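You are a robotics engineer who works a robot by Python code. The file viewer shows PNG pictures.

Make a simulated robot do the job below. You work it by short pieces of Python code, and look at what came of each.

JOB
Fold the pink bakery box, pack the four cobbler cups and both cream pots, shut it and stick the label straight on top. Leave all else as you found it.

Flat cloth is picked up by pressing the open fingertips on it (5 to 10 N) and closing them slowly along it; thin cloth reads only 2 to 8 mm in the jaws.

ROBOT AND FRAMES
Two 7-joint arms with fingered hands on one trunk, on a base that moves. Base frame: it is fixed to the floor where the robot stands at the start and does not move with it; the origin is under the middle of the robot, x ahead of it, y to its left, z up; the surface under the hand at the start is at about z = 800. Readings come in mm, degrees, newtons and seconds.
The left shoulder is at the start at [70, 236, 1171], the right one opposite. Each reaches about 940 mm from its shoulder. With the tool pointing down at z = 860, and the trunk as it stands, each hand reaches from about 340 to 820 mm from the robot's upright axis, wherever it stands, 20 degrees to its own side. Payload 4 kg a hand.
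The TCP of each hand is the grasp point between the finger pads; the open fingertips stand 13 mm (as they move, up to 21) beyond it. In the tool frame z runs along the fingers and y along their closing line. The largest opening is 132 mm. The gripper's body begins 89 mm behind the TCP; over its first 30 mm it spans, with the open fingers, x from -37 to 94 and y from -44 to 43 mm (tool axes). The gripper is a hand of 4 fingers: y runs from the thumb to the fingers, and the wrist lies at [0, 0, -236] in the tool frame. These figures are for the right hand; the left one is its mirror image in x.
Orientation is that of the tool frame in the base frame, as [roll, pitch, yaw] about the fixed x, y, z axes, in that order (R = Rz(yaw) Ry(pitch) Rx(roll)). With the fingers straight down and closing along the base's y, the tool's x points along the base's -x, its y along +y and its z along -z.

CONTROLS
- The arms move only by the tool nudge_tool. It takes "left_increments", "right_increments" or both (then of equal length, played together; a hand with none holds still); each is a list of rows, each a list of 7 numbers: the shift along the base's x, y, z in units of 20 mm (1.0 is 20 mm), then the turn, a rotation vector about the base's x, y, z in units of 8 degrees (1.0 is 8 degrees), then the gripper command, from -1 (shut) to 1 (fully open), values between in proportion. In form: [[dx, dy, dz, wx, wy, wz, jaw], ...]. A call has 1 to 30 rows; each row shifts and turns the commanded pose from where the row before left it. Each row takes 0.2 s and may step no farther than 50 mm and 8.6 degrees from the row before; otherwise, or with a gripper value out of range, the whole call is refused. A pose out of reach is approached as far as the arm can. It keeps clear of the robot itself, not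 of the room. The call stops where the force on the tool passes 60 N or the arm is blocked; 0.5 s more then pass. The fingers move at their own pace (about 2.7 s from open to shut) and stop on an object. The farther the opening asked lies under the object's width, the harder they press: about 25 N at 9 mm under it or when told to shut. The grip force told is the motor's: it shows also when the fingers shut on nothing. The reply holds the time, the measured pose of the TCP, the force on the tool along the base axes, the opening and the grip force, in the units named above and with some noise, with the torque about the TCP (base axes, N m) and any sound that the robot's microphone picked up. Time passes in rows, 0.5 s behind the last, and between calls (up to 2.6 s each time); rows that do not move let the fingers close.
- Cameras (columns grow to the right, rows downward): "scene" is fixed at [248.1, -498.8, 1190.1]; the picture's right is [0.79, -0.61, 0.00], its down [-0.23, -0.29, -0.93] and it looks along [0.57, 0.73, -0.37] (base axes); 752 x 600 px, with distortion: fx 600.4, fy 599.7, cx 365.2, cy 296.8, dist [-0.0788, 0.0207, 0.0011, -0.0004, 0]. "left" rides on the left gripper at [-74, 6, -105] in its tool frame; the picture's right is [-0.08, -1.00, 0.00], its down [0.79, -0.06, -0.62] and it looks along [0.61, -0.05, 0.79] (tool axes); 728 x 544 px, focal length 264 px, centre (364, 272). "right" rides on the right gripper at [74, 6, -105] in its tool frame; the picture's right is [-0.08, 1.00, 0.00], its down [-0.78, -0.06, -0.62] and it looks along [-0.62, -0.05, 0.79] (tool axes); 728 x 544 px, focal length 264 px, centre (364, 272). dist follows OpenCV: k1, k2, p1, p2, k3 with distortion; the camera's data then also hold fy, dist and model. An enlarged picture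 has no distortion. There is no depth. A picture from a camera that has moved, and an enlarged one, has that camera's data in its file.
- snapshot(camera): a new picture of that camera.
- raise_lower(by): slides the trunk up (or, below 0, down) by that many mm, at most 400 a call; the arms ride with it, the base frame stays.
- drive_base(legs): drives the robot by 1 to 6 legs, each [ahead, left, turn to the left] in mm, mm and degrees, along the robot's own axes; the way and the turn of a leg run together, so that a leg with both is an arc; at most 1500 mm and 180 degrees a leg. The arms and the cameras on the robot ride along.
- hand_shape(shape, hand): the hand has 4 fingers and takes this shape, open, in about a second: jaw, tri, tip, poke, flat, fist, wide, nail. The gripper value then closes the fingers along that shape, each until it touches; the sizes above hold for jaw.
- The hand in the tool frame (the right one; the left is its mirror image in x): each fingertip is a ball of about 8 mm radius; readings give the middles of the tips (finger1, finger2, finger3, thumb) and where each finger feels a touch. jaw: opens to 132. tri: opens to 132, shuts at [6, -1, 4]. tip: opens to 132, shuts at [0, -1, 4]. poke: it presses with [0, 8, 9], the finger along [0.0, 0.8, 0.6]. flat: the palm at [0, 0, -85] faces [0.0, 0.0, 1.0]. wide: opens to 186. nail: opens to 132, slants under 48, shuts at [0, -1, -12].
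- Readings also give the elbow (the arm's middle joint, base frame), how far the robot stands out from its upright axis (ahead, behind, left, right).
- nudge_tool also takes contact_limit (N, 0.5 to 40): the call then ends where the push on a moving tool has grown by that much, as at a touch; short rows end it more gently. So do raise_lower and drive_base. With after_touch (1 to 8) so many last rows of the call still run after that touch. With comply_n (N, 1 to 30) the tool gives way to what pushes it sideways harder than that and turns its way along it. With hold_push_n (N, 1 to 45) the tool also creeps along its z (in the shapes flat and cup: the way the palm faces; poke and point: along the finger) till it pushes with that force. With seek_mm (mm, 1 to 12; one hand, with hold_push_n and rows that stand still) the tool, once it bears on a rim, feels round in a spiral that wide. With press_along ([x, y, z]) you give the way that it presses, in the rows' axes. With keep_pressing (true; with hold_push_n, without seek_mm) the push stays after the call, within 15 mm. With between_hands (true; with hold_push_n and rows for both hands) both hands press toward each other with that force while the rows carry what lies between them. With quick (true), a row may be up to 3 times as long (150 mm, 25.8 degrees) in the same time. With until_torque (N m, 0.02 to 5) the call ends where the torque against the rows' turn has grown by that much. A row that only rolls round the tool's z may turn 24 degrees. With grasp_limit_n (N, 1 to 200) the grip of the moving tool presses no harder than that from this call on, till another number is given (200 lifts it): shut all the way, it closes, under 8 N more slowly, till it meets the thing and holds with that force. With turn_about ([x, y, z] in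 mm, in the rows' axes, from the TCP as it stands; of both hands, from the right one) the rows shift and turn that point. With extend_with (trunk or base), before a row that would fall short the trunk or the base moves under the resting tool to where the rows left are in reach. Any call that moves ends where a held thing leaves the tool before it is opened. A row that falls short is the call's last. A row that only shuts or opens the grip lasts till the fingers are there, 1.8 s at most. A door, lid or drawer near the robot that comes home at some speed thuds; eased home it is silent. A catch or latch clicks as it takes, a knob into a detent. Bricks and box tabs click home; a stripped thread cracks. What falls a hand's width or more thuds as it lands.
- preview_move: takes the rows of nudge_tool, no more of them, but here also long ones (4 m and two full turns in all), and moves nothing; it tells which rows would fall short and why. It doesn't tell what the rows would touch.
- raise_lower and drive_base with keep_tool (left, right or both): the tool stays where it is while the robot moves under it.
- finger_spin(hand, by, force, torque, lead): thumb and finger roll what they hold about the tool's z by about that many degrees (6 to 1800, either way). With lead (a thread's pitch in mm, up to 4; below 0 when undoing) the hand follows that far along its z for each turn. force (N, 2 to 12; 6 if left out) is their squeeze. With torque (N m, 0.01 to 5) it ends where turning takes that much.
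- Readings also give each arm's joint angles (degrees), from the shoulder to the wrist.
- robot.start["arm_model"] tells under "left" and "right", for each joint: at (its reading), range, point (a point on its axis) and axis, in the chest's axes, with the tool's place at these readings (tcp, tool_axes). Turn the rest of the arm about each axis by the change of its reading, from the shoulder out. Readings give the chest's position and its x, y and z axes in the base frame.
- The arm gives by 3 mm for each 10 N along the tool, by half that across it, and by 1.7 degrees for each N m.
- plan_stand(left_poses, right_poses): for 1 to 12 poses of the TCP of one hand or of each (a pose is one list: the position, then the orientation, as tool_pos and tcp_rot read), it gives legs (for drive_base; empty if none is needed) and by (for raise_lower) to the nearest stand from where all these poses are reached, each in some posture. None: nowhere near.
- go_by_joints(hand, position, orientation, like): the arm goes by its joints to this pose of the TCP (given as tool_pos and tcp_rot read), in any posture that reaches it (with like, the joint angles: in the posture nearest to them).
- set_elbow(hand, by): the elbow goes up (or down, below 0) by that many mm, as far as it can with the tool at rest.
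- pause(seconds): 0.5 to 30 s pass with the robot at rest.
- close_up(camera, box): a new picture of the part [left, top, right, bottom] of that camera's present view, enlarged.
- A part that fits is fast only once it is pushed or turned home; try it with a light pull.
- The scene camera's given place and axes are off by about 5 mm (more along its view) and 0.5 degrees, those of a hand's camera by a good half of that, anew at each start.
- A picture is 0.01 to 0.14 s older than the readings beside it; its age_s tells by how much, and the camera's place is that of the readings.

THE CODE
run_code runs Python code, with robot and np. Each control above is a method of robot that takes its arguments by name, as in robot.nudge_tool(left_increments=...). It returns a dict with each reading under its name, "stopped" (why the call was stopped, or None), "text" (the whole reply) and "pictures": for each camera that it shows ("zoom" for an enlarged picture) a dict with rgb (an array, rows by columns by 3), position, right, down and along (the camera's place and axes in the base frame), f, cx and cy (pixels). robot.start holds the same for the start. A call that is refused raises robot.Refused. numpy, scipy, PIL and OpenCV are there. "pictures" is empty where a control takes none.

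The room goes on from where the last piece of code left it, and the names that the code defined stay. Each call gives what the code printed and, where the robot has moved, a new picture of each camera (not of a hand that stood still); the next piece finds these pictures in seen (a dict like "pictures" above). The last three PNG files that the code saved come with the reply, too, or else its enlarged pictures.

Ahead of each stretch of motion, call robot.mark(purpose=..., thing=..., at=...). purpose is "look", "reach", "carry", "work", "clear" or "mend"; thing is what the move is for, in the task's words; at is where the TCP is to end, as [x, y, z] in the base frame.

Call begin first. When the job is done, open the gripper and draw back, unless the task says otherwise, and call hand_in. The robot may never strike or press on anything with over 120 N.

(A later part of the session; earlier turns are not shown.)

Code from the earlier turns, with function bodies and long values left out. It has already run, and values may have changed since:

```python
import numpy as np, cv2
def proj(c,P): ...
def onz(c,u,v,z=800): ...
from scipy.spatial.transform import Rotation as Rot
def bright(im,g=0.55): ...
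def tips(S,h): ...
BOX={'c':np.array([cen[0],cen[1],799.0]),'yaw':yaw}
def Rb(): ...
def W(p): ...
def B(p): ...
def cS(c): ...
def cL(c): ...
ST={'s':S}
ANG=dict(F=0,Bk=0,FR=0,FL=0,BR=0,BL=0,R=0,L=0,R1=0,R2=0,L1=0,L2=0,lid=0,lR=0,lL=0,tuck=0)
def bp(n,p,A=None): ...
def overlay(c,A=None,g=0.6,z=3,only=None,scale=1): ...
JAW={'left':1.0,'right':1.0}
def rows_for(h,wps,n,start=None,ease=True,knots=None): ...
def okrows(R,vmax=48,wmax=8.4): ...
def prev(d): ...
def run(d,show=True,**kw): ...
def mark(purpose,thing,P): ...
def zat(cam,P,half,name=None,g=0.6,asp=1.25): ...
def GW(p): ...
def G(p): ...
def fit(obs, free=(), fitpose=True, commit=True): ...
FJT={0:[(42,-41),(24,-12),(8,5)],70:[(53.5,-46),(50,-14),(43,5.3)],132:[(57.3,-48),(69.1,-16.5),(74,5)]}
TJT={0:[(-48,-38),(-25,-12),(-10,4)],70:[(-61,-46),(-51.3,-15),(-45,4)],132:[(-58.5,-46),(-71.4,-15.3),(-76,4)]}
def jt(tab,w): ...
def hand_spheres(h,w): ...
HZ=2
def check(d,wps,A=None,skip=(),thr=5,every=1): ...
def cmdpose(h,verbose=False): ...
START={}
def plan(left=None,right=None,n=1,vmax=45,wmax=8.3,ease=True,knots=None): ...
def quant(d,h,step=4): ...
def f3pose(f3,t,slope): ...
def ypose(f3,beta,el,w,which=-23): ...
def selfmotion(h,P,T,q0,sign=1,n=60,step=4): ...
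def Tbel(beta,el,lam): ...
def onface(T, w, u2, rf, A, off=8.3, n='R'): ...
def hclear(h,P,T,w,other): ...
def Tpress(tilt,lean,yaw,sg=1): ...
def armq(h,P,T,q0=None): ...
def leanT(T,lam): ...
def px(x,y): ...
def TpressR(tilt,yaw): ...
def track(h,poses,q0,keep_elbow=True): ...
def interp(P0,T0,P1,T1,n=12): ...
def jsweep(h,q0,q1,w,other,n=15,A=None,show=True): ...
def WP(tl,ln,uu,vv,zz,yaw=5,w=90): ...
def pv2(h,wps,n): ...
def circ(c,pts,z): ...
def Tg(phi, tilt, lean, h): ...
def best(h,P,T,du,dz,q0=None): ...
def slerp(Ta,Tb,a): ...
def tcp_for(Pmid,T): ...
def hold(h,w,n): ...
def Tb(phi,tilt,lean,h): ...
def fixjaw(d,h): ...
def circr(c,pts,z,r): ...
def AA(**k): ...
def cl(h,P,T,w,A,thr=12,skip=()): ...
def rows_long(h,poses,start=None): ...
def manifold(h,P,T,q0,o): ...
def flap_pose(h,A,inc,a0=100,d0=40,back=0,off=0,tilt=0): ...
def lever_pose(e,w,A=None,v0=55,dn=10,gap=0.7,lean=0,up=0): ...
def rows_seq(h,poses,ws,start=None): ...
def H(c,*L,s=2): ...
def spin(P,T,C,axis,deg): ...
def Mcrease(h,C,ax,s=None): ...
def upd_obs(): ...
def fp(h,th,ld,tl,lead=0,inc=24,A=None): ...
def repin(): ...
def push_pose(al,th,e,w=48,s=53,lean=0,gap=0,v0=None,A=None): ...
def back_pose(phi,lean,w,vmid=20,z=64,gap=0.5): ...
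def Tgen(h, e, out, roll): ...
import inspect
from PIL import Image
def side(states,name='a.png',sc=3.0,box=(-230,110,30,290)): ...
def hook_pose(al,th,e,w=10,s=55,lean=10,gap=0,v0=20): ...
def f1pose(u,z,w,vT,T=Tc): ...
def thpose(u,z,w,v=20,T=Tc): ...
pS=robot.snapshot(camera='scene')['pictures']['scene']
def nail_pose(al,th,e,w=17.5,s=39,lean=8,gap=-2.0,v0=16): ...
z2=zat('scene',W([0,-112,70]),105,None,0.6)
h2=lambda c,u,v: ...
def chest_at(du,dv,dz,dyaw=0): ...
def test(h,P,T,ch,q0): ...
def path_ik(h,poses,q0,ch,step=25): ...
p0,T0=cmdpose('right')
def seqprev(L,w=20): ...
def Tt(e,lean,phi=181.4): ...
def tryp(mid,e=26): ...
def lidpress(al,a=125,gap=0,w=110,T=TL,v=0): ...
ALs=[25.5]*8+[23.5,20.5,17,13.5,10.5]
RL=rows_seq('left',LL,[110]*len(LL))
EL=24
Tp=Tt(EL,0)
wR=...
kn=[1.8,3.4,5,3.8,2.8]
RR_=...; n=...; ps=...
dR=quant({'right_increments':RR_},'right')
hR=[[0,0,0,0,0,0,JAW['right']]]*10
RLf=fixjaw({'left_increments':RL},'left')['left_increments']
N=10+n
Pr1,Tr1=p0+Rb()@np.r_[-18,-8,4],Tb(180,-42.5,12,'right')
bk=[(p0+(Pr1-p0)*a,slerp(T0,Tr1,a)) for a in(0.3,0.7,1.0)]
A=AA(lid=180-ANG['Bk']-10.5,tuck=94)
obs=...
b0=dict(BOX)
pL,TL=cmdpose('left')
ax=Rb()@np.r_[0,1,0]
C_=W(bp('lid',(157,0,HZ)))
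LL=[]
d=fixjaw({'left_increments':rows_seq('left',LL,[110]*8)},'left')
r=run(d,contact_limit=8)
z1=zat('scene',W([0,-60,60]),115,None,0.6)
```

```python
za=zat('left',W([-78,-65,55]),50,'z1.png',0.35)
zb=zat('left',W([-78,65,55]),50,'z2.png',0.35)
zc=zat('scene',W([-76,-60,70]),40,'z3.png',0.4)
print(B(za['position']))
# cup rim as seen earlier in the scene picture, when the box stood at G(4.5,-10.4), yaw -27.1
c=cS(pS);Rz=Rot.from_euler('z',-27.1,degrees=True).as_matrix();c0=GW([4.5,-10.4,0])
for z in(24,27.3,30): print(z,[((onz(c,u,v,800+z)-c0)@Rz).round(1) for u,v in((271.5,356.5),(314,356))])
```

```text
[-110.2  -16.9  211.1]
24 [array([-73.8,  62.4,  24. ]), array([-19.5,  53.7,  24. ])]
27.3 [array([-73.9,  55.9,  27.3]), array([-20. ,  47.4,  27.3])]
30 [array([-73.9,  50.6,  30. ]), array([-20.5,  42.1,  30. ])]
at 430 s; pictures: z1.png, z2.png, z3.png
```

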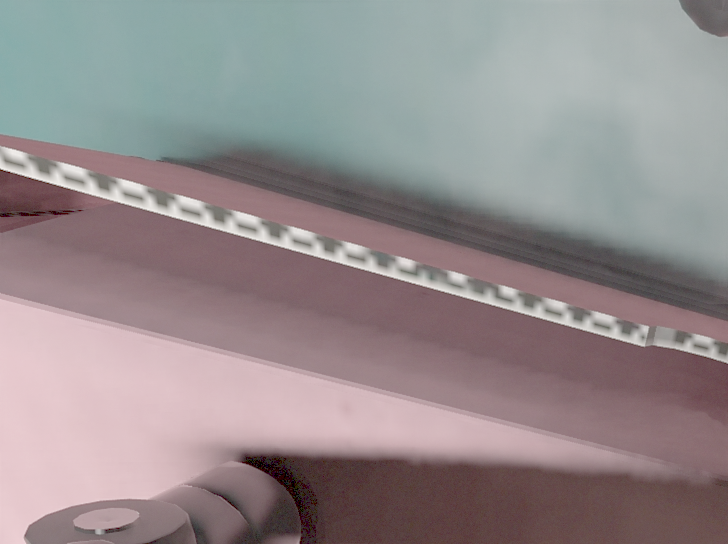

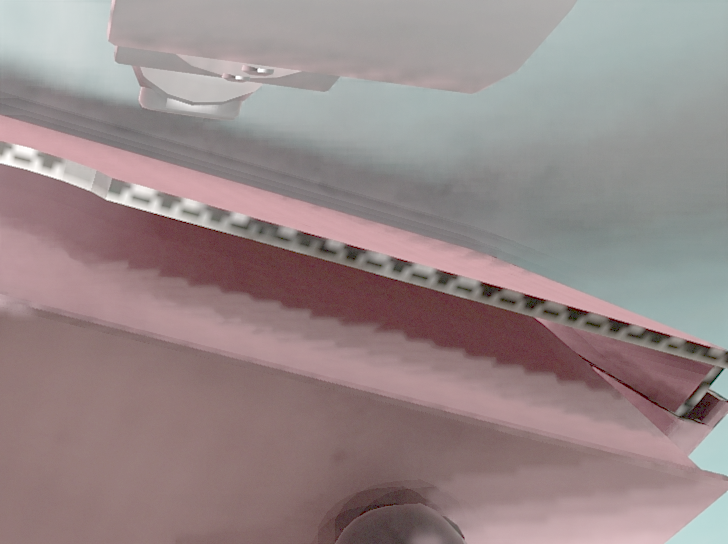

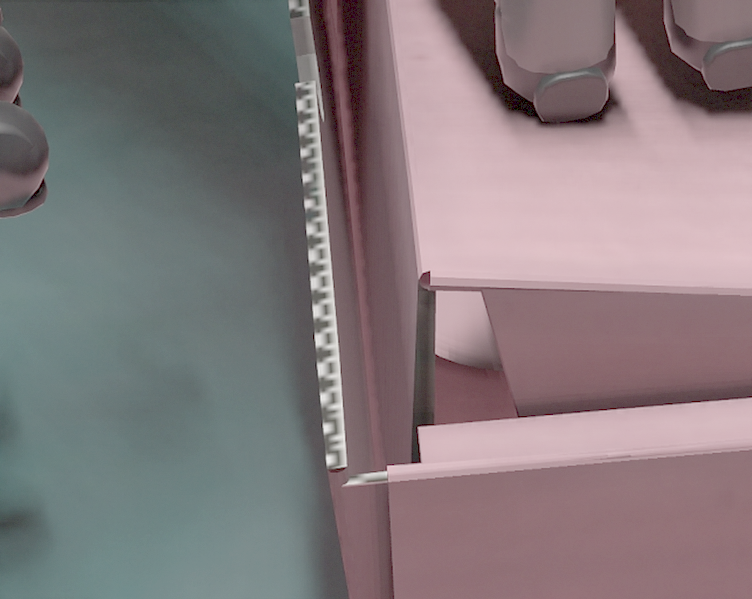

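```python
zc=zat('scene',W([-63,-112,88]),22,None,0.5)
im=cv2.resize(bright(zc['rgb'],0.5),None,fx=2,fy=2,interpolation=cv2.INTER_CUBIC).copy()
def drawc(im,c,cen,r,z,col):
    t=np.linspace(0,2*np.pi,90);P=W(np.c_[cen[0]+r*np.cos(t),cen[1]+r*np.sin(t),np.full_like(t,z)]);uv=(proj(c,P)+.5)*2-.5
    cv2.polylines(im,[np.round(uv*8).astype(np.int32)],False,col,1,cv2.LINE_AA,3)
drawc(im,zc,(-42,54),21,3,(0,255,0));drawc(im,zc,(-47,54),21,3,(0,0,255))
Image.fromarray(im).save('a.png')
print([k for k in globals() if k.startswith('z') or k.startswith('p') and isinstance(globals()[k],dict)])
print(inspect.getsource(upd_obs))
```

```text
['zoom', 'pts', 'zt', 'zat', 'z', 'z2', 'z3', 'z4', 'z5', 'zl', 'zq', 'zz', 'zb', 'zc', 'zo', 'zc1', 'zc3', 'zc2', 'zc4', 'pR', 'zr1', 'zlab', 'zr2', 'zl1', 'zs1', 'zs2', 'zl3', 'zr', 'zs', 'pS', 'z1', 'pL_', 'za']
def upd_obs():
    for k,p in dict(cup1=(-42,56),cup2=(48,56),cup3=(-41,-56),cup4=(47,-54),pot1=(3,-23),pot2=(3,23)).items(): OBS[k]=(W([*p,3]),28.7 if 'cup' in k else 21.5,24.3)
at 430 s; pictures: a.png
```

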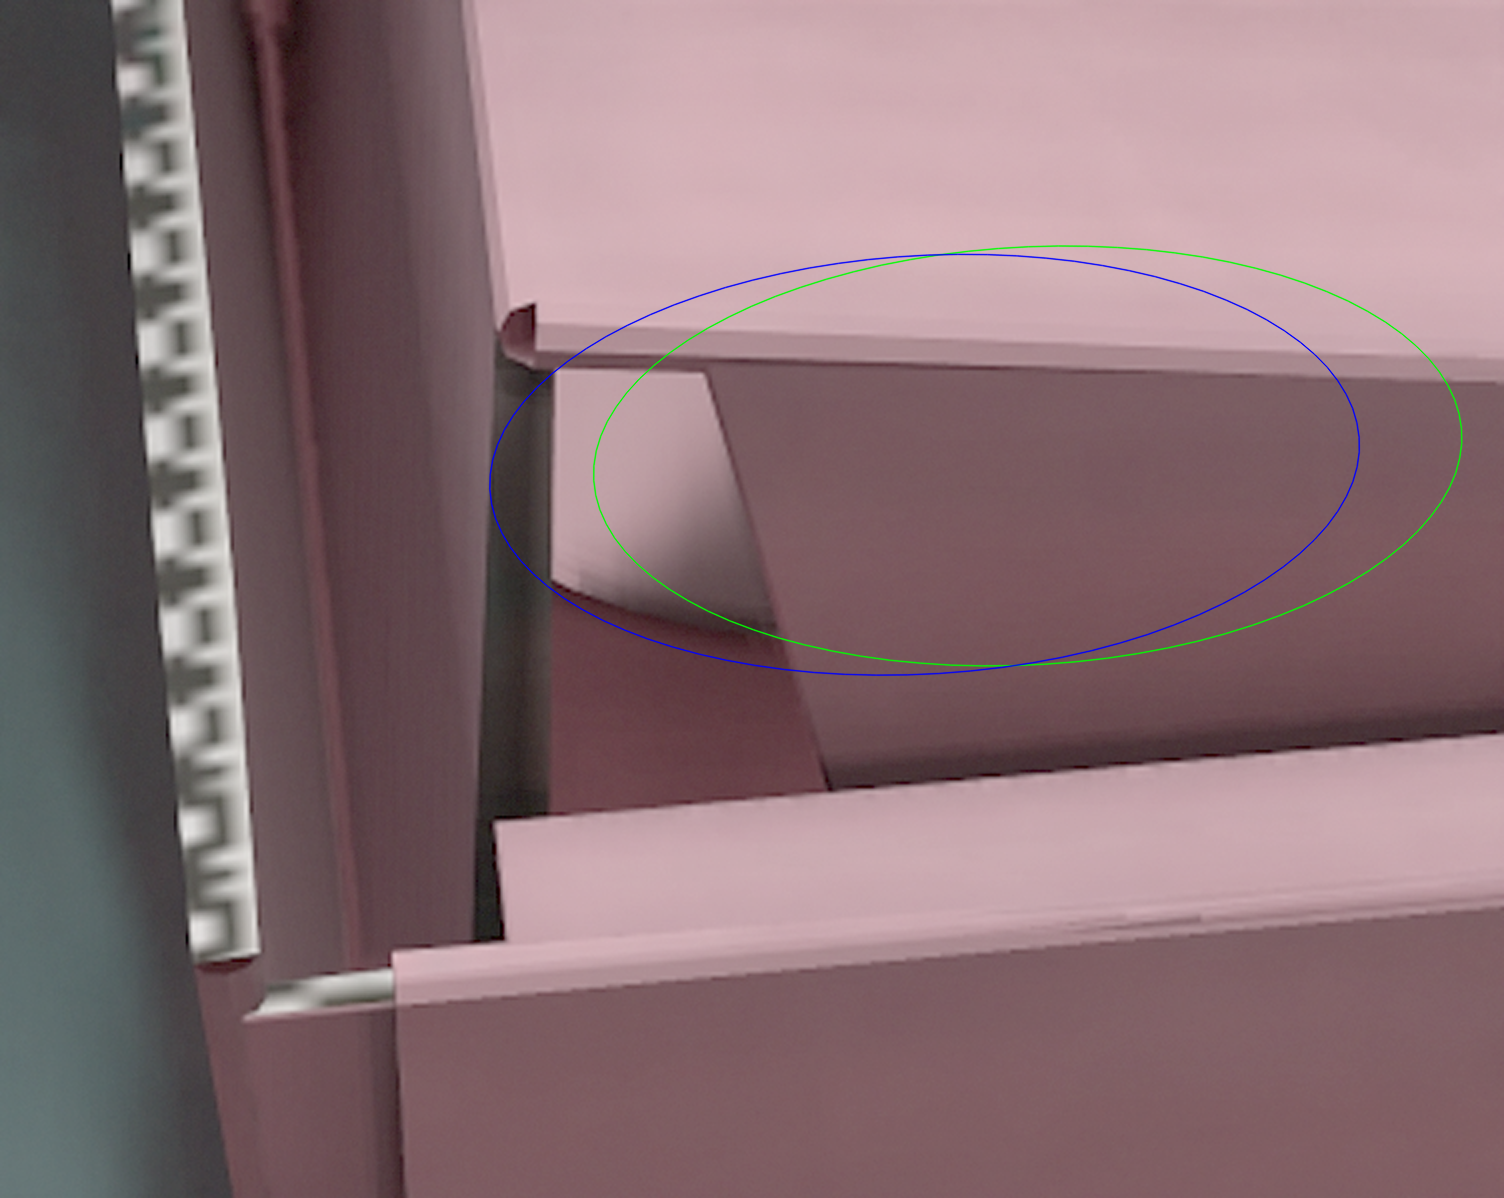

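```python
names=[k for k,v in list(globals().items()) if isinstance(v,dict) and 'rgb' in v]
print(names)
ims=[]
for k in names:
    im=cv2.resize(bright(globals()[k]['rgb'],0.6),(300,230));cv2.putText(im,k,(5,20),0,0.7,(255,255,0),2);ims.append(im)
while len(ims)%6: ims.append(np.zeros_like(ims[0]))
Image.fromarray(np.vstack([np.hstack(ims[i:i+6]) for i in range(0,len(ims),6)])).save('a.png')
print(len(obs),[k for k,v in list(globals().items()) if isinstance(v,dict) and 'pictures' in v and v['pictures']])
```

```text
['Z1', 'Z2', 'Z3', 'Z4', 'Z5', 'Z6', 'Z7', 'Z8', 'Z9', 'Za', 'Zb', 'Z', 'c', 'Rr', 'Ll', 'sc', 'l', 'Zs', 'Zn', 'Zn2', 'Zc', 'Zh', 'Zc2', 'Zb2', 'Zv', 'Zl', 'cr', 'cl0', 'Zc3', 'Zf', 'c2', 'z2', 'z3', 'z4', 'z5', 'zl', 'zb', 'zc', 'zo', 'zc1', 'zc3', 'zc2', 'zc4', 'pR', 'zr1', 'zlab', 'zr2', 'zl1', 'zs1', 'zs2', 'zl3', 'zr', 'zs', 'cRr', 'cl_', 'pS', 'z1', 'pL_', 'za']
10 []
at 430 s; pictures: none, as the robot has not moved
```

View a.png

```text
The path a.png is not an absolute path, it should start with `/`. Maybe you meant /a.png?
```

```python
sel=names[28:]
ims=[]
for k in sel:
    im=cv2.resize(bright(globals()[k]['rgb'],0.6),(280,210));cv2.putText(im,k,(5,20),0,0.7,(255,255,0),2);ims.append(im)
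while len(ims)%5: ims.append(np.zeros_like(ims[0]))
Image.fromarray(np.vstack([np.hstack(ims[i:i+5]) for i in range(0,len(ims),5)])).save('b.png')
```

```text
at 430 s; pictures: b.png
```

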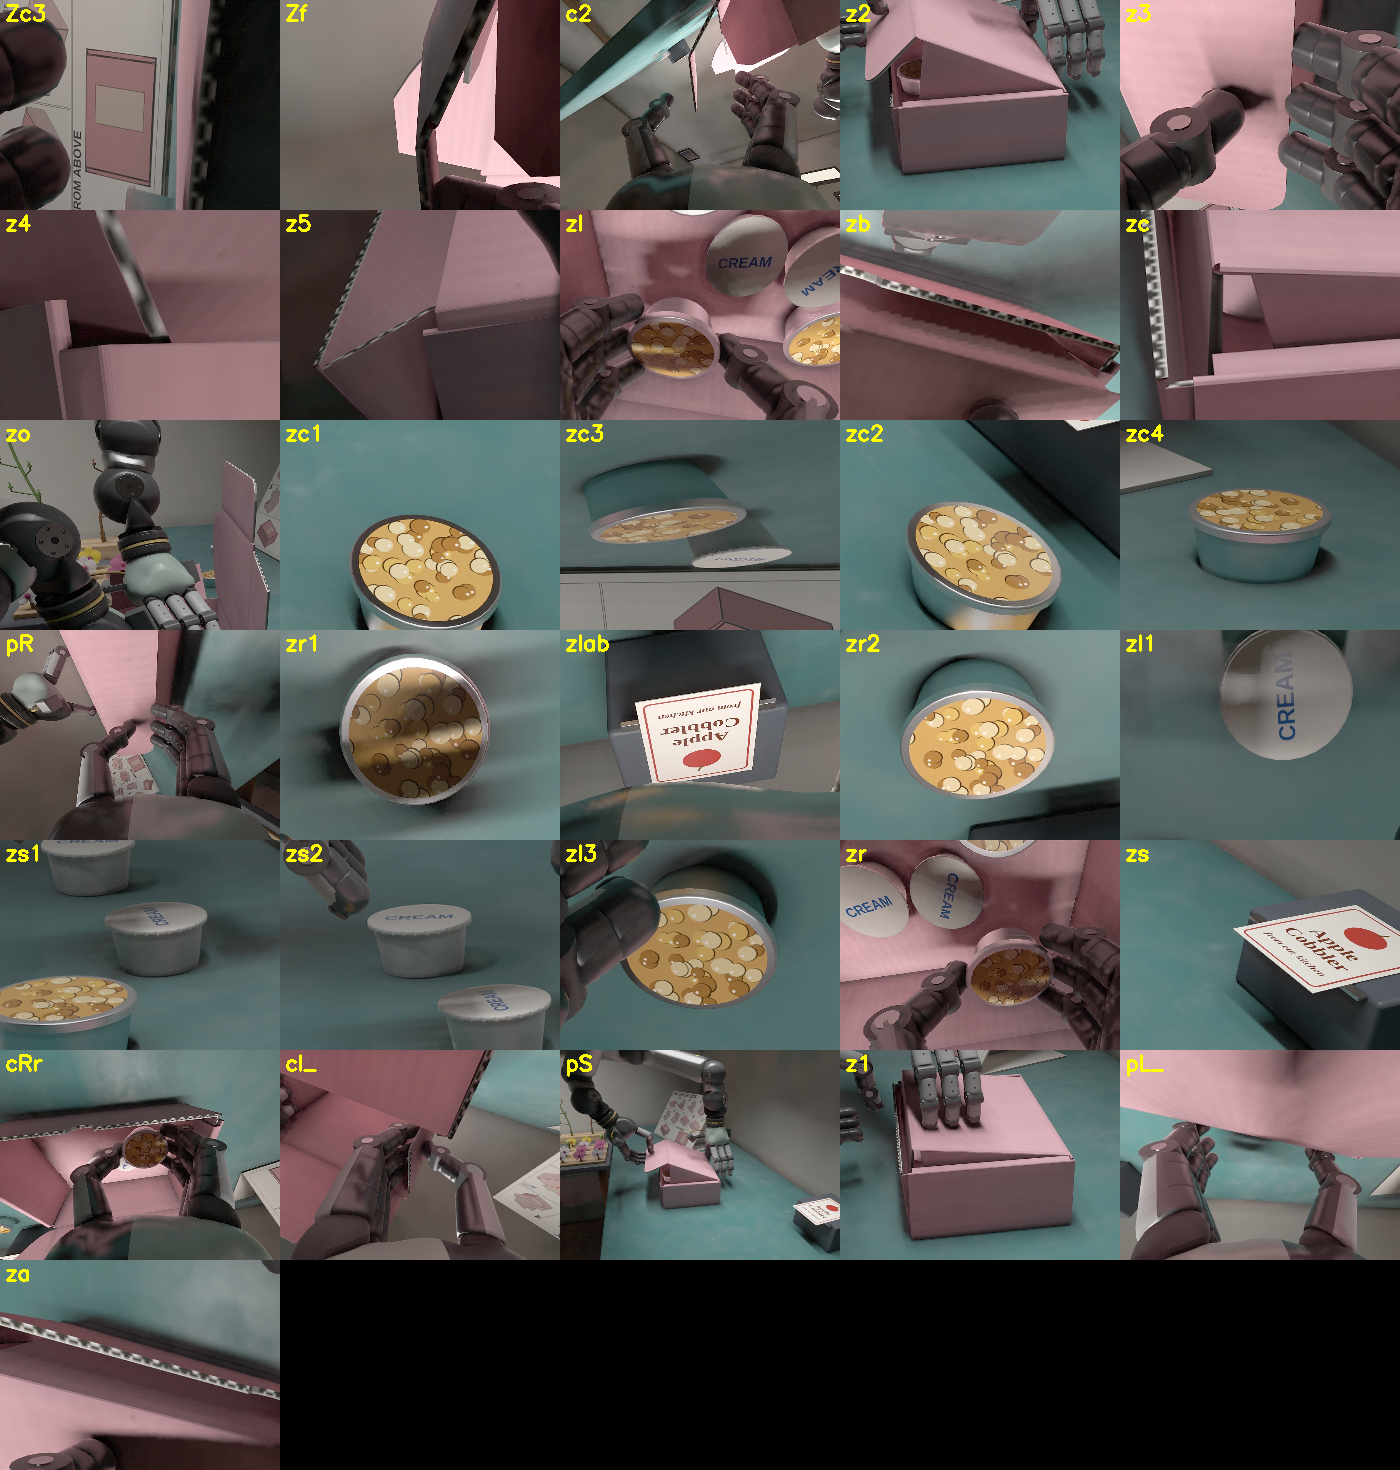

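```python
bnow=dict(BOX);BOX['c']=GW([10.4,-10.8,0]);BOX['yaw']=-27.5
k=6;x0,y0,x1,y1=115,150,245,320
im=cv2.resize(bright(z2['rgb'],0.5)[y0:y1,x0:x1],None,fx=k,fy=k,interpolation=cv2.INTER_CUBIC).copy()
def dl(im,c,P,col):
    uv=(proj(c,W(np.array(P,float)))+.5-[x0,y0])*k-.5;cv2.polylines(im,[np.round(uv*8).astype(np.int32)],False,col,1,cv2.LINE_AA,3)
t=np.linspace(0,2*np.pi,90)
for cen,col in(((-46,55),(0,255,0)),):
    for r_,z in((28.7,27.3),(23,3)): dl(im,z2,np.c_[cen[0]+r_*np.cos(t),cen[1]+r_*np.sin(t),np.full_like(t,z)],col)
A=AA(F=88)
dl(im,z2,bp('F',[(-156.7,-120,3),(-156.7,120,3)],A),(0,0,255));dl(im,z2,bp('F',[(-105,-120,3),(-105,120,3)],A),(255,255,0));dl(im,z2,bp('F',[(-81,-120,3),(-81,120,3)],A),(255,0,0))
Image.fromarray(im).save('a.png');BOX.update(bnow)
print(bp('F',[(-105,0,3)],A))
```

```text
[[-79.9   0.   27. ]]
at 430 s; pictures: a.png
```

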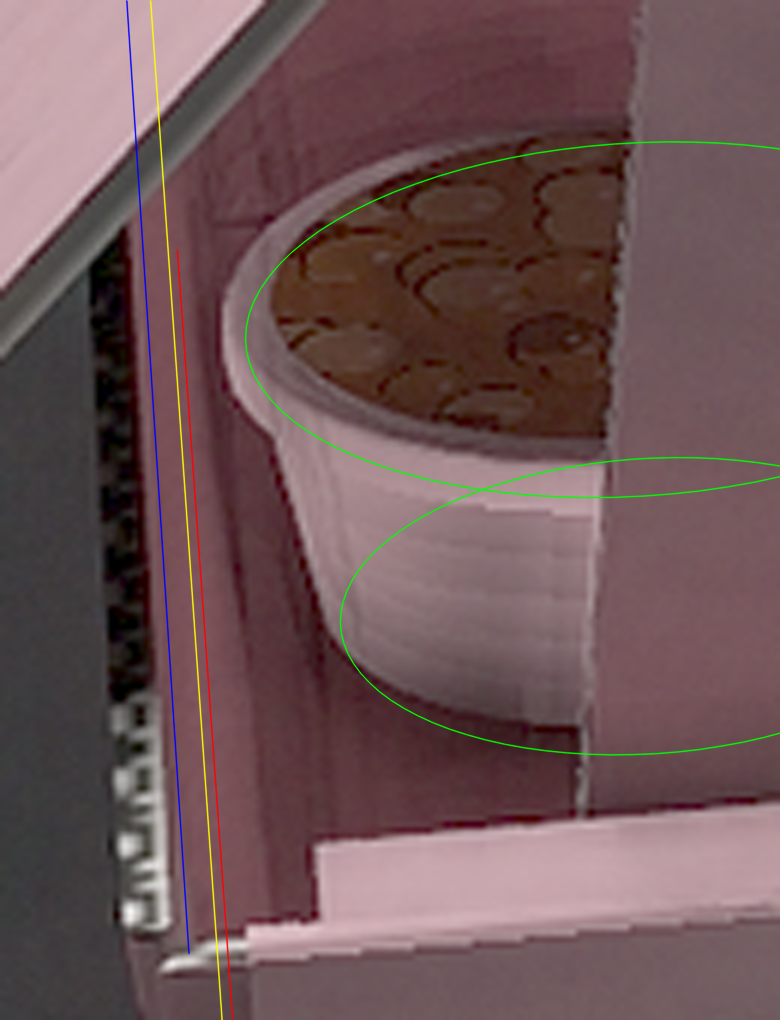

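```python
ANG['lid']=180-ANG['Bk']-7.3
def jog_pose(phi,lean,z,gap,w=110):
    T=Tb(phi,0,lean,'left');m=(T@np.r_[0,jt(TJT,w)[2]]+T@np.r_[-23,jt(FJT,w)[2]])/2
    P=W([100,0,z])-m;n,C,R_=hand_spheres('left',w);n=np.array(n)
    def dist(P):
        X=B(P+C@T.T);return np.hypot(np.maximum(X[:,0]-82,0),np.maximum(X[:,2]-80.5,0))-R_
    for i in range(6):
        dd=dist(P);P=P-Rb()@np.r_[dd.min(),0,0]
    dd=dist(P);o={k:round(float(min(dd[np.char.startswith(n,k)])),1) for k in('th','f1','f2')}
    return P+Rb()@np.r_[gap,0,0],T,o,str(n[dd.argmin()])
print(B(pL),Rb().T@TL)
for lean in(12,16,20):
  for phi in(-84,-82,-80,-78):
    P,T,o,nm=jog_pose(phi,lean,58,0);print(lean,phi,B(P).round(0),(Rb().T@T[:,2]).round(2),o,nm,armq('left',P+Rb()@np.r_[55,0,0],T)[1])
```

```text
[-37.6   1.5 118.4] [[ 1.   0.2  0. ]
 [ 0.2 -1.   0. ]
 [ 0.  -0.  -1. ]]
12 -84 [112.   0.  65.] [ 0.2  0.  -1. ] {'th': 9.4, 'f1': -0.0, 'f2': 22.9} f1mid q [  84  -14 -123   24  -62   17   48] err 0 0 margin 9 elbow G [-134.   89.  437.] wrist G [104. -43. 366.]
12 -82 [110.   0.  65.] [ 0.2  0.  -1. ] {'th': 5.3, 'f1': 0.0, 'f2': 22.8} f1mid q [  84  -14 -120   24  -63   14   48] err 0 0 margin 9 elbow G [-134.   90.  436.] wrist G [105. -43. 367.]
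12 -80 [108.   1.  65.] [ 0.2  0.  -1. ] {'th': 0.9, 'f1': 0.0, 'f2': 22.7} f1mid q [  83  -13 -117   24  -64   12   49] err 0 0 margin 10 elbow G [-134.   91.  436.] wrist G [105. -43. 369.]
12 -78 [109.   1.  65.] [ 0.2  0.  -1. ] {'th': 0.0, 'f1': 3.4, 'f2': 25.9} thmid q [  84  -14 -123   24  -63   16   53] err 0 0 margin 9 elbow G [-135.   86.  437.] wrist G [103. -48. 366.]
16 -84 [114.   0.  66.] [ 0.3  0.  -1. ] {'th': 9.4, 'f1': -0.0, 'f2': 22.8} f1mid q [ 79  -6 -94  31 -67 -13  36] err 0 0 margin 17 elbow G [-126.  130.  422.] wrist G [110. -14. 369.]
16 -82 [111.   0.  66.] [ 0.3  0.  -1. ] {'th': 5.4, 'f1': -0.0, 'f2': 22.7} f1mid q [ 79  -6 -94  32 -67 -14  39] err 0 0 margin 17 elbow G [-126.  131.  422.] wrist G [109. -16. 369.]
16 -80 [109.   1.  66.] [ 0.3  0.1 -1. ] {'th': 1.4, 'f1': 0.0, 'f2': 22.6} f1mid q [ 79  -6 -94  33 -67 -14  41] err 0 0 margin 17 elbow G [-126.  131.  422.] wrist G [108. -18. 369.]
16 -78 [110.   1.  66.] [ 0.3  0.1 -1. ] {'th': 0.0, 'f1': 3.1, 'f2': 25.5} thmid q [ 79  -7 -94  31 -68 -15  42] err 0 0 margin 16 elbow G [-127.  125.  422.] wrist G [109. -20. 369.]
20 -84 [115.  -0.  66.] [ 0.3  0.  -0.9] {'th': 9.1, 'f1': 0.0, 'f2': 22.4} f1mid q [ 78  -1 -91  42 -65 -21  39] err 0 0 margin 19 elbow G [-123.  160.  414.] wrist G [ 98.  -6. 363.]
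20 -82 [113.   0.  66.] [ 0.3  0.1 -0.9] {'th': 5.1, 'f1': 0.0, 'f2': 22.3} f1mid q [ 78  -1 -91  42 -65 -22  41] err 0 0 margin 19 elbow G [-123.  159.  414.] wrist G [ 97.  -9. 363.]
20 -80 [110.   1.  66.] [ 0.3  0.1 -0.9] {'th': 1.4, 'f1': 0.0, 'f2': 22.1} f1mid q [ 78  -1 -91  42 -66 -22  44] err 0 0 margin 18 elbow G [-124.  158.  414.] wrist G [ 96. -12. 364.]
20 -78 [111.   1.  66.] [ 0.3  0.1 -0.9] {'th': 0.0, 'f1': 2.4, 'f2': 24.6} thmid q [ 78  -2 -91  41 -66 -23  45] err 0 0 margin 18 elbow G [-124.  153.  414.] wrist G [ 97. -15. 364.]
at 430 s; pictures: none, as the robot has not moved
```

```python
EL=26
Tp=Tt(EL,0)
wR=[(W([-128,-90,116]),Tt(53,22),26),(GW([-10,-245,118]),Tt(45,22),26),(GW([95,-318,92]),Tt(33,10),26),(GW([160,-328.7,76]),Tp,26)]
kn=[4.2,5,3.8,2.8]
d=quant(plan(right=wR,knots=kn,n=15),'right')
A=dict(ANG);check(d,{'right':wR,'knots':kn},A=A,thr=12)
pv=robot.preview_move(**d)['text'];print(len(d['right_increments']),pv)
R2=rows_long('right',[(w[0],w[1]) for w in wR])
for ub in(0,-40):
  for e in(24,28,32):
    Tq=Tb(180,-(90-e),0,'right')
    L=[(w[0],w[1]) for w in wR]+[(GW([211,-328,75]),Tp),(GW([190,-328,150]),Tp),(W([-45+ub,-20,160]),Tq),(W([-45+ub,-20,110]),Tq),(W([-85+ub,-20,110]),Tq)]
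    print(ub,e,seqprev(L).split('\n')[0][:150])
if 'every row is in reach' in pv:
    mark('reach','label',wR[-1][0])
    r=run(d)
```

```text
0 {'right': {'hand': (6.0, 'palm')}}
1 {'right': {'hand': (2.2, 'thprox')}}
2 {'right': {'hand': (9.5, 'thprox')}}
17 every row is in reach
right fingertips at the last pose, as now bent (base frame): [[629.0, -330.0, 859.0], [637.0, -308.0, 858.0], [645.0, -287.0, 858.0], [650.0, -313.0, 890.0]]
0 24 every row is in reach
0 28 every row is in reach
0 32 every row is in reach
-40 24 right hand would fall short: row 9 (row 9: joint 6 at its end (1 is at the shoulder); short by 10.0 mm and 0.0 degrees; another posture of the arm rea
-40 28 every row is in reach
-40 32 every row is in reach
t 434.2 stopped: None
left B [-38.9   0.2 113.6] z [0.03, 0.01, -1.0] y [0.16, -0.99, 0.0] F [ 0.6 -0.   2.5] w 110.2 g 0.1 q [99, 12, -113, 95, -68, 4, 86]
right B [ 169.6 -303.7   75.2] z [0.89, 0.1, -0.44] y [-0.43, -0.04, -0.9] F [ 0.6 -0.3  0.2] w 25.2 g 0.1 q [72, 53, -120, 97, 23, -41, -88]
    left_touch: [[-28.6, 67.3, 12.6], -, -, -]
at 434 s; pictures: scene, right
```

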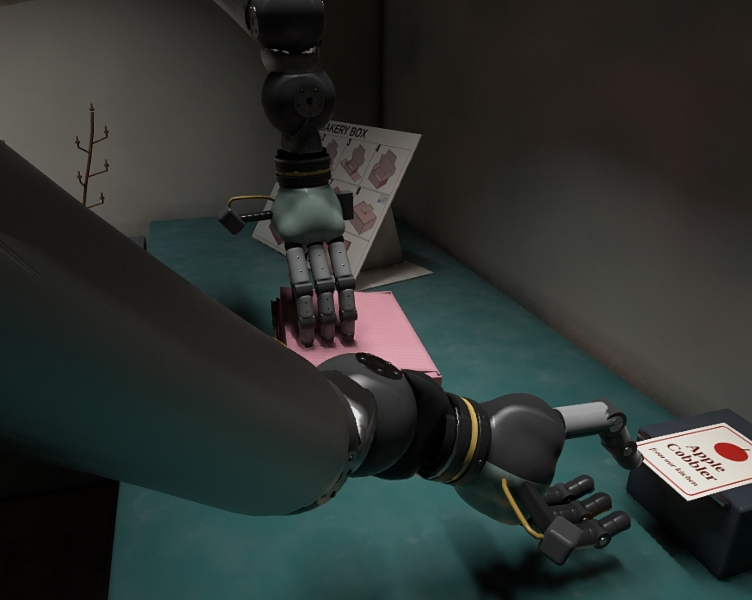

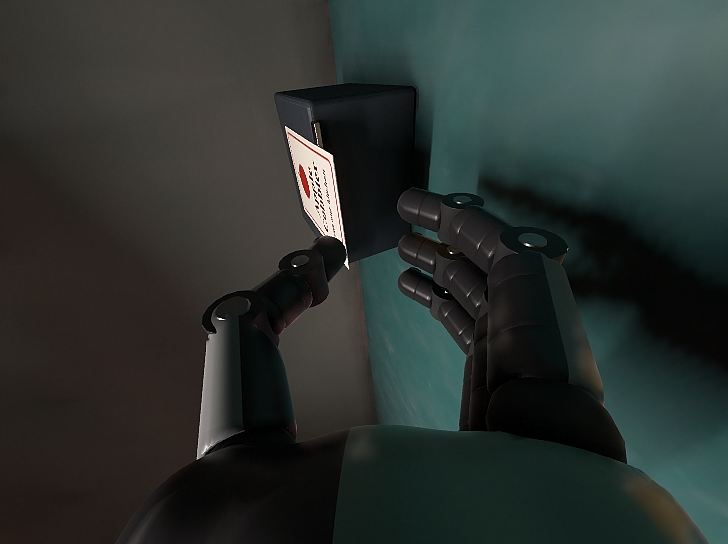

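```python
Pc,Tj,o,nm=jog_pose(-79.3,22,58,0);print(B(Pc),o,nm)
Ps=Pc+Rb()@np.r_[55,0,0]
pL,TL=cmdpose('left')
wL=[(pL+Rb()@np.r_[6,0,14],TL,110),(W([50,1,128]),slerp(TL,Tj,0.35),110),(W([135,1,112]),slerp(TL,Tj,0.8),110),(Ps,Tj,110)]
kn=[1.3,2.6,2.6,2.2]
d=fixjaw(plan(left=wL,knots=kn,n=9),'left');check(d,{'left':wL,'knots':kn},A=ANG,thr=12)
jog=list((Rb()@np.r_[-95,0,0])/20)+[0,0,0,JAW['left']]
print(robot.preview_move(left_increments=d['left_increments']+[[float(x) for x in jog]])['text'],len(d['left_increments']))
print(cl('left',Pc,Tj,110,ANG,thr=30))
n,C,R_=hand_spheres('left',110);X=G(Ps+C@Tj.T);print('max u',(X[:,0]+R_).max(),'min z',(X[:,2]-R_).min())
```

```text
[110.8   0.7  66.5] {'th': 0.6, 'f1': -0.0, 'f2': 22.2} f1mid
0 {'left': {'lid': (6.1, 'f1tip')}}
every row is in reach
left fingertips at the last pose, as now bent (base frame): [[655.0, -50.0, 853.0], [676.0, -55.0, 862.0], [696.0, -62.0, 871.0], [713.0, 67.0, 862.0]] 10
{'Bk': (0.9, 'f1mid'), 'lid': (1.3, 'f1mid')}
max u 221.48301369746432 min z 44.879082140045355
at 434 s; pictures: scene
```

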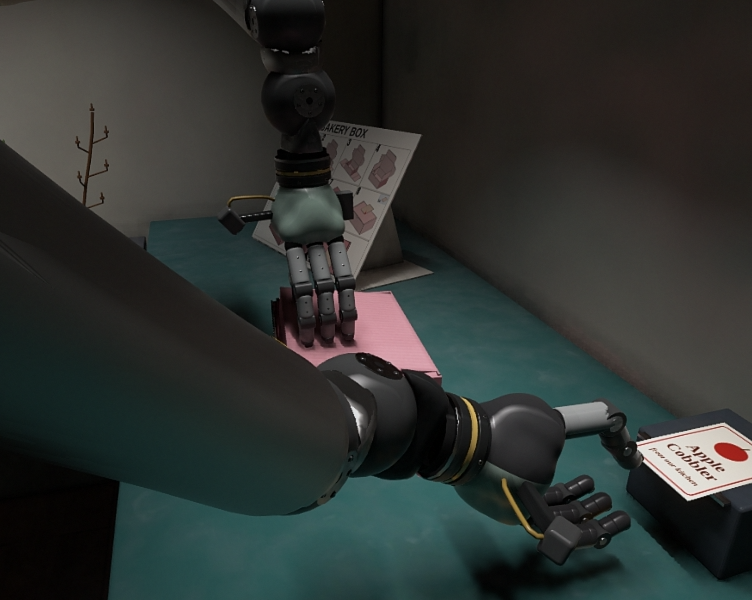

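```python
mark('mend','box (a cup is in the way of the tuck)',Ps)
r=run(d)
pl=robot.snapshot(camera='left')['pictures']['left']
zq1=zat('scene',W([0,0,80]),110,None,0.6)
Image.fromarray(overlay(zq1,ANG,scale=2,only=('lid','F'),z=0)).save('a.png')
```

```text
t 436.7 stopped: None
left B [168.    0.7  66.2] z [0.37, 0.06, -0.93] y [0.18, -0.98, 0.0] F [ 0.5 -1.   0.3] w 109.9 g 0.1 q [90, -4, -124, 53, -53, -2, 68]
right B [ 169.5 -304.    75.5] z [0.89, 0.11, -0.44] y [-0.43, -0.04, -0.9] F [-0.2  0.2 -0.2] w 25.2 g 0.1 q [71, 53, -120, 96, 24, -41, -88]
at 437 s; pictures: scene, left, a.png
```

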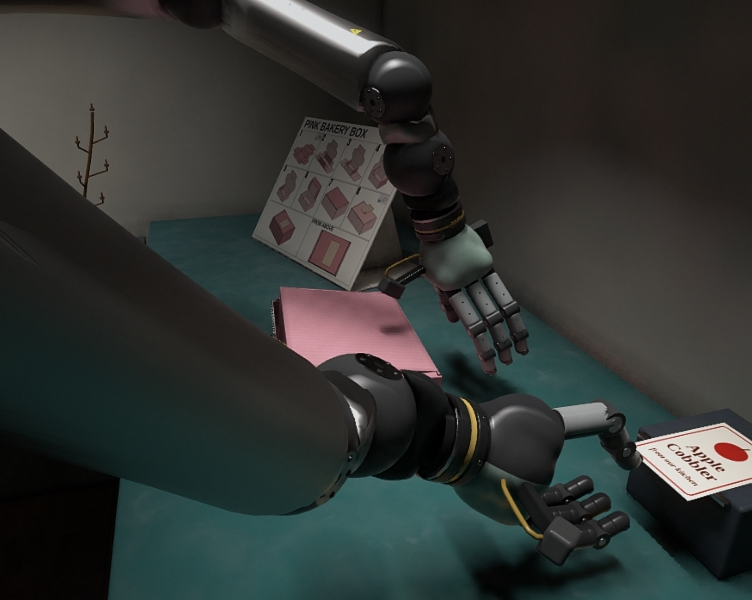

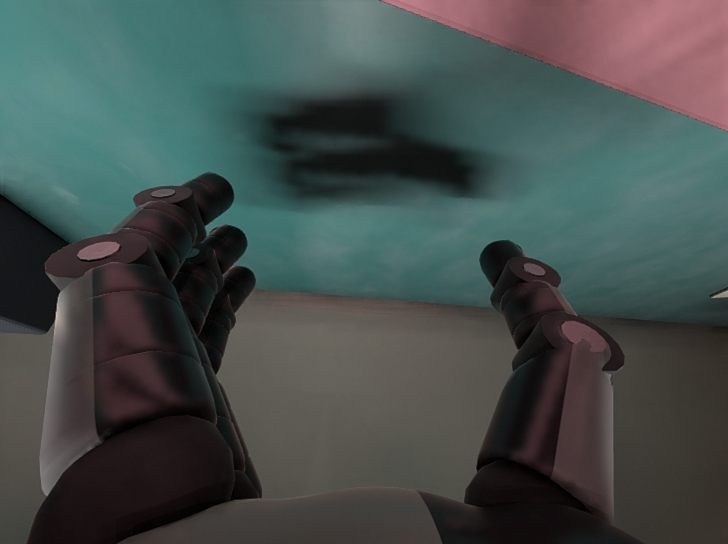

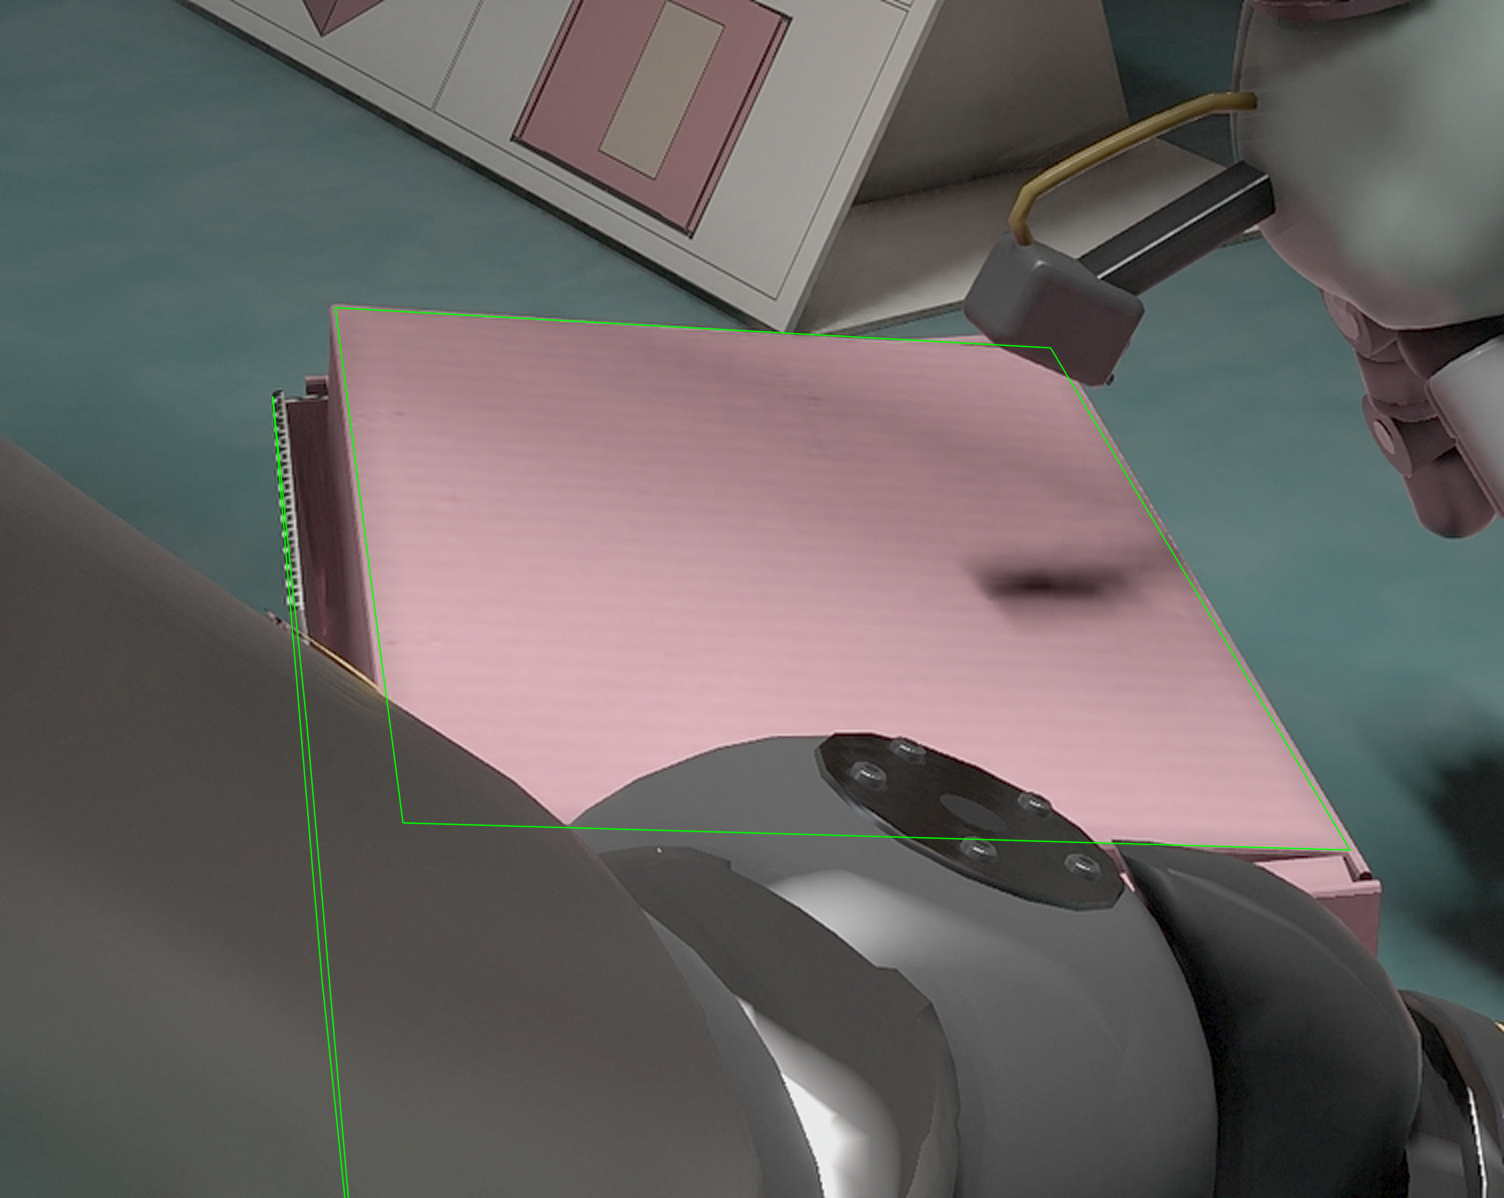

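```python
pL,TL=cmdpose('left');Pe=pL+Rb()@np.r_[-95,0,0]
mark('mend','box (a cup is in the way of the tuck)',Pe)
r=run({'left_increments':[[float(x) for x in jog]]},quick=True)
print(r['text'][:600])
zq2=zat('scene',W([-20,0,80]),120,None,0.6)
Image.fromarray(overlay(zq2,ANG,scale=2,only=('lid','F'),z=0)).save('a.png')
```

```text
t 438.2 stopped: None
left B [70.8  3.4 64.7] z [0.37, 0.06, -0.93] y [0.18, -0.98, 0.0] F [-0.4  0.8 -1.2] w 109.3 g 0.1 q [85, 10, -107, 81, -66, -24, 75]
right B [ 169.9 -303.6   76. ] z [0.89, 0.11, -0.44] y [-0.43, -0.04, -0.9] F [-0.8 -0.1 -0.4] w 25.2 g 0.1 q [71, 53, -120, 96, 23, -41, -88]
clock: 438.2
left_tool_pos: [693.1, 7.6, 864.7]
left_tcp_rot: [179.7, -22.2, -16.9]
left_wrist_force: [0.0, 0.9, -1.2]
left_torque: [-0.02, 0.0, -0.02]
left_gripper_width: 109.3
left_gripper_force: 0.1
left_shape: jaw
left_fingertips: [[-22.8, 63.0, 5.5], [0.9, 62.7, 4.8], [23.4, 63.4, 4.7], [0.2, -63.9, 2.7]]
left_joint angles: [84.7, 10.4, -106.7, 80.9, -65.7, -24.0, 74.6]
left_elbow: [595.1, 310.9, 1253.8]
right_tool_pos: [639.6, -310.6, 876.0]
right_tcp_rot: [-115.9, 0.4, -110.8]
right_wrist_force: [-0.7, 0.3, -0.4]
right_torque: [0.01, -0.01, -0.02]
right_gripper_width: 25.2
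right_gripper
at 438 s; pictures: scene, left, a.png
```

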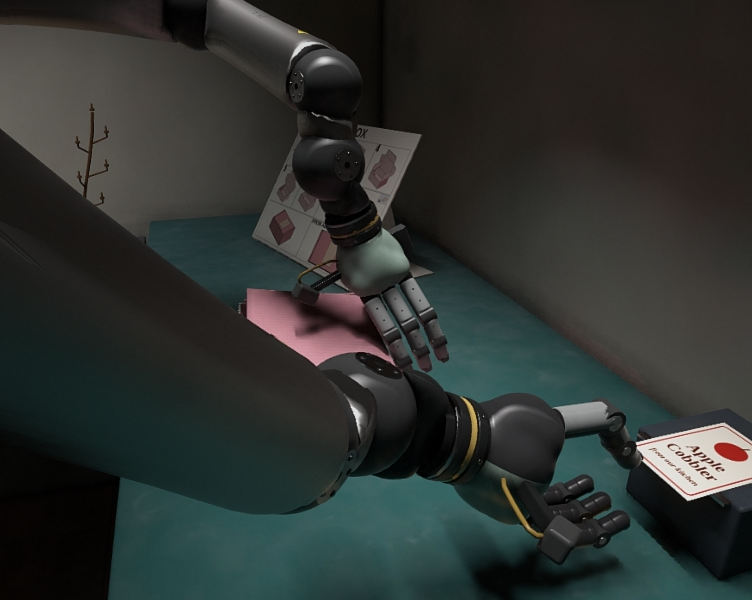

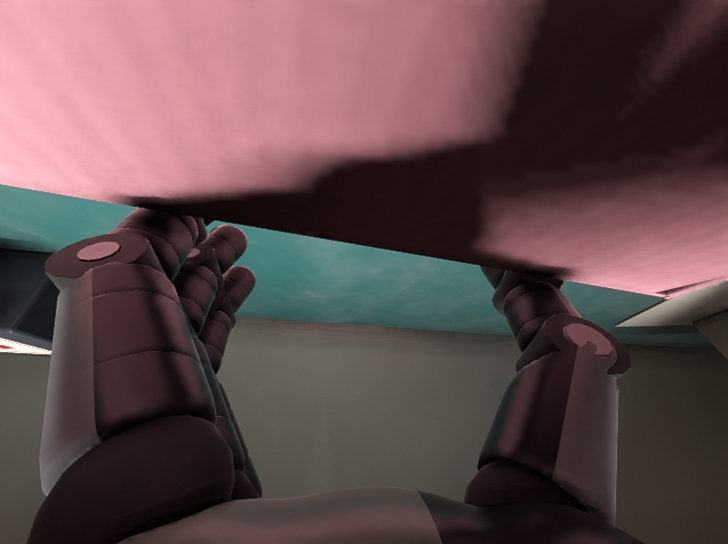

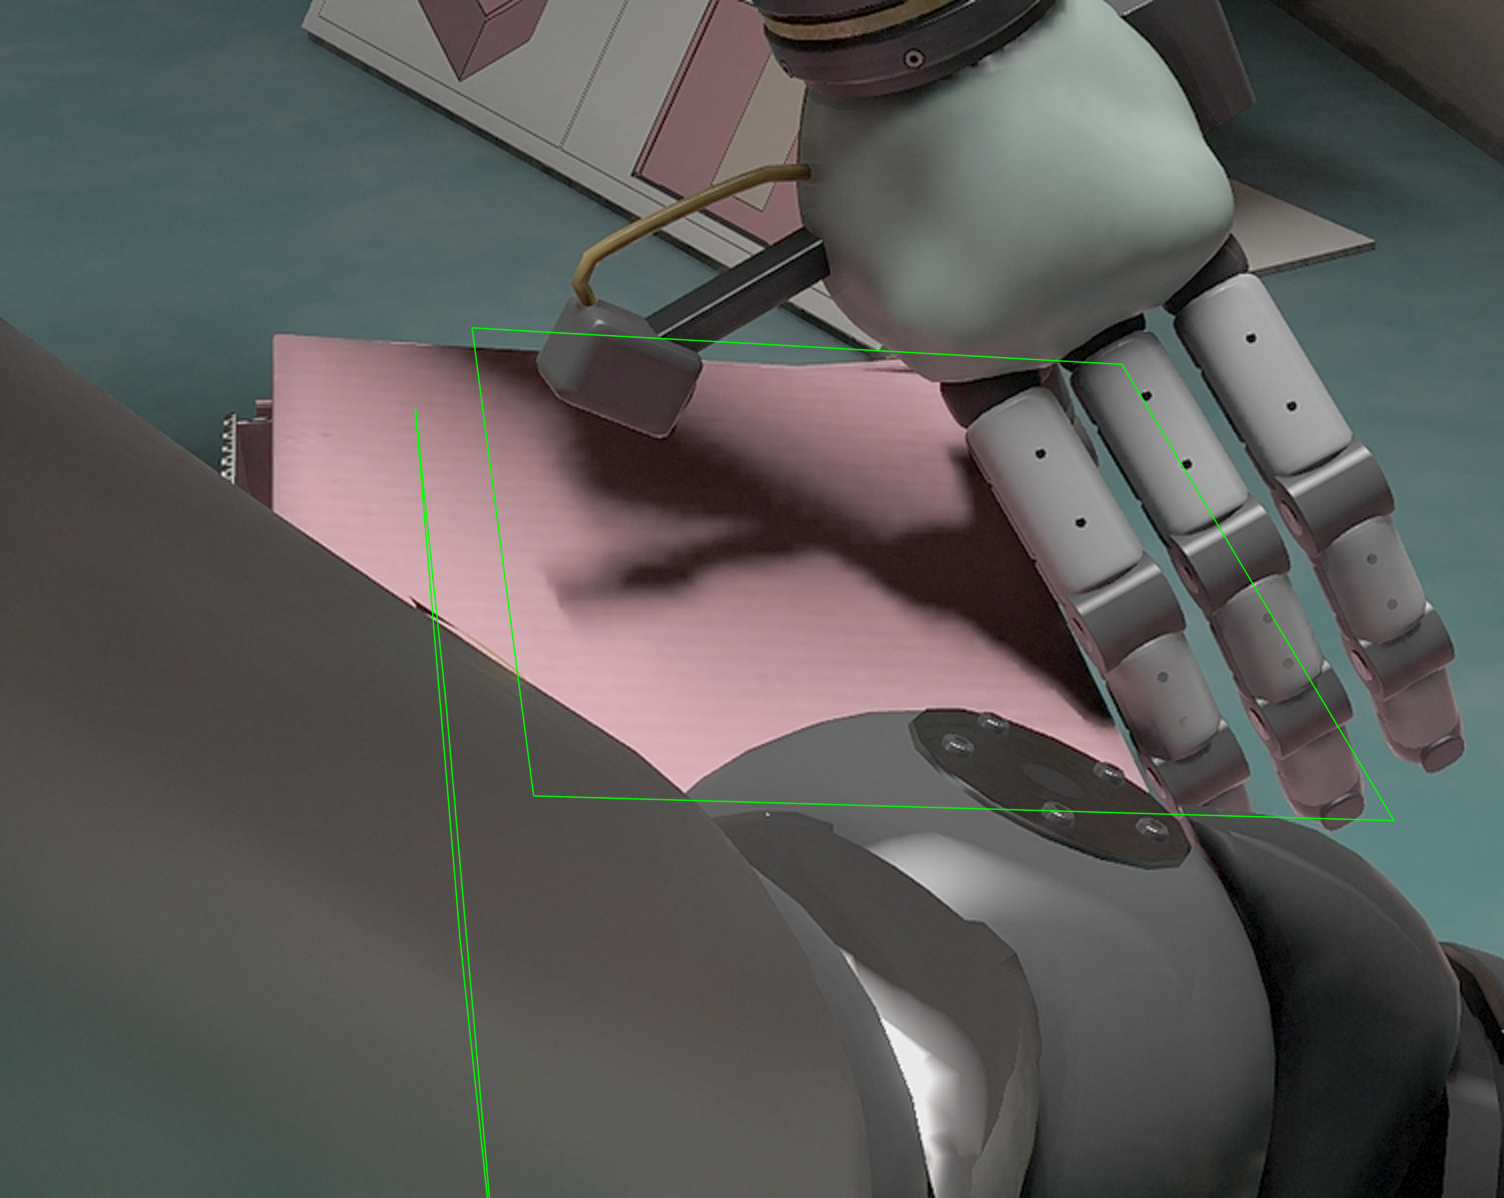

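```python
pl=robot.snapshot(camera='left')['pictures']['left'];cl_=cL(pl)
b0=dict(BOX);BOX['c']=BOX['c']+Rb()@np.r_[-42,0,0]
for u,v in((0,184),(250,227),(480,265),(660,296)): print(B(onz(cl_,u,v,880.3)).round(1))
print(B(onz(*h2(zq2,274,336),800+bp('lid',(309.5,112.4,0))[2])).round(1),bp('lid',(309.5,112.4,0)).round(1))
print(B(onz(*h2(zq2,226,414),878.6)).round(1),bp('F',(-156.7,120,0)).round(1))
print(B(onz(*h2(zq2,274,510),800+bp('lid',(309.5,112.4,0))[2])).round(1))
print(B(onz(*h2(zq2,1148,790),880.3)).round(1),B(onz(*h2(zq2,1112,728),880.3)).round(1))
```

```text
[  82.3 -101.3   80.3]
[ 81.8 -40.7  80.3]
[80.3 36.3 80.3]
[ 79.4 119.7  80.3]
[-73.1 114.8 100.4] [-71.1 112.4 100.4]
[-85.6 123.9  78.6] [-84.8 120.   78.6]
[-72.6  16.2 100.4]
[ 81.9 -92.6  80.3] [ 80.6 -67.7  80.3]
at 438 s; pictures: none, as the robot has not moved
```

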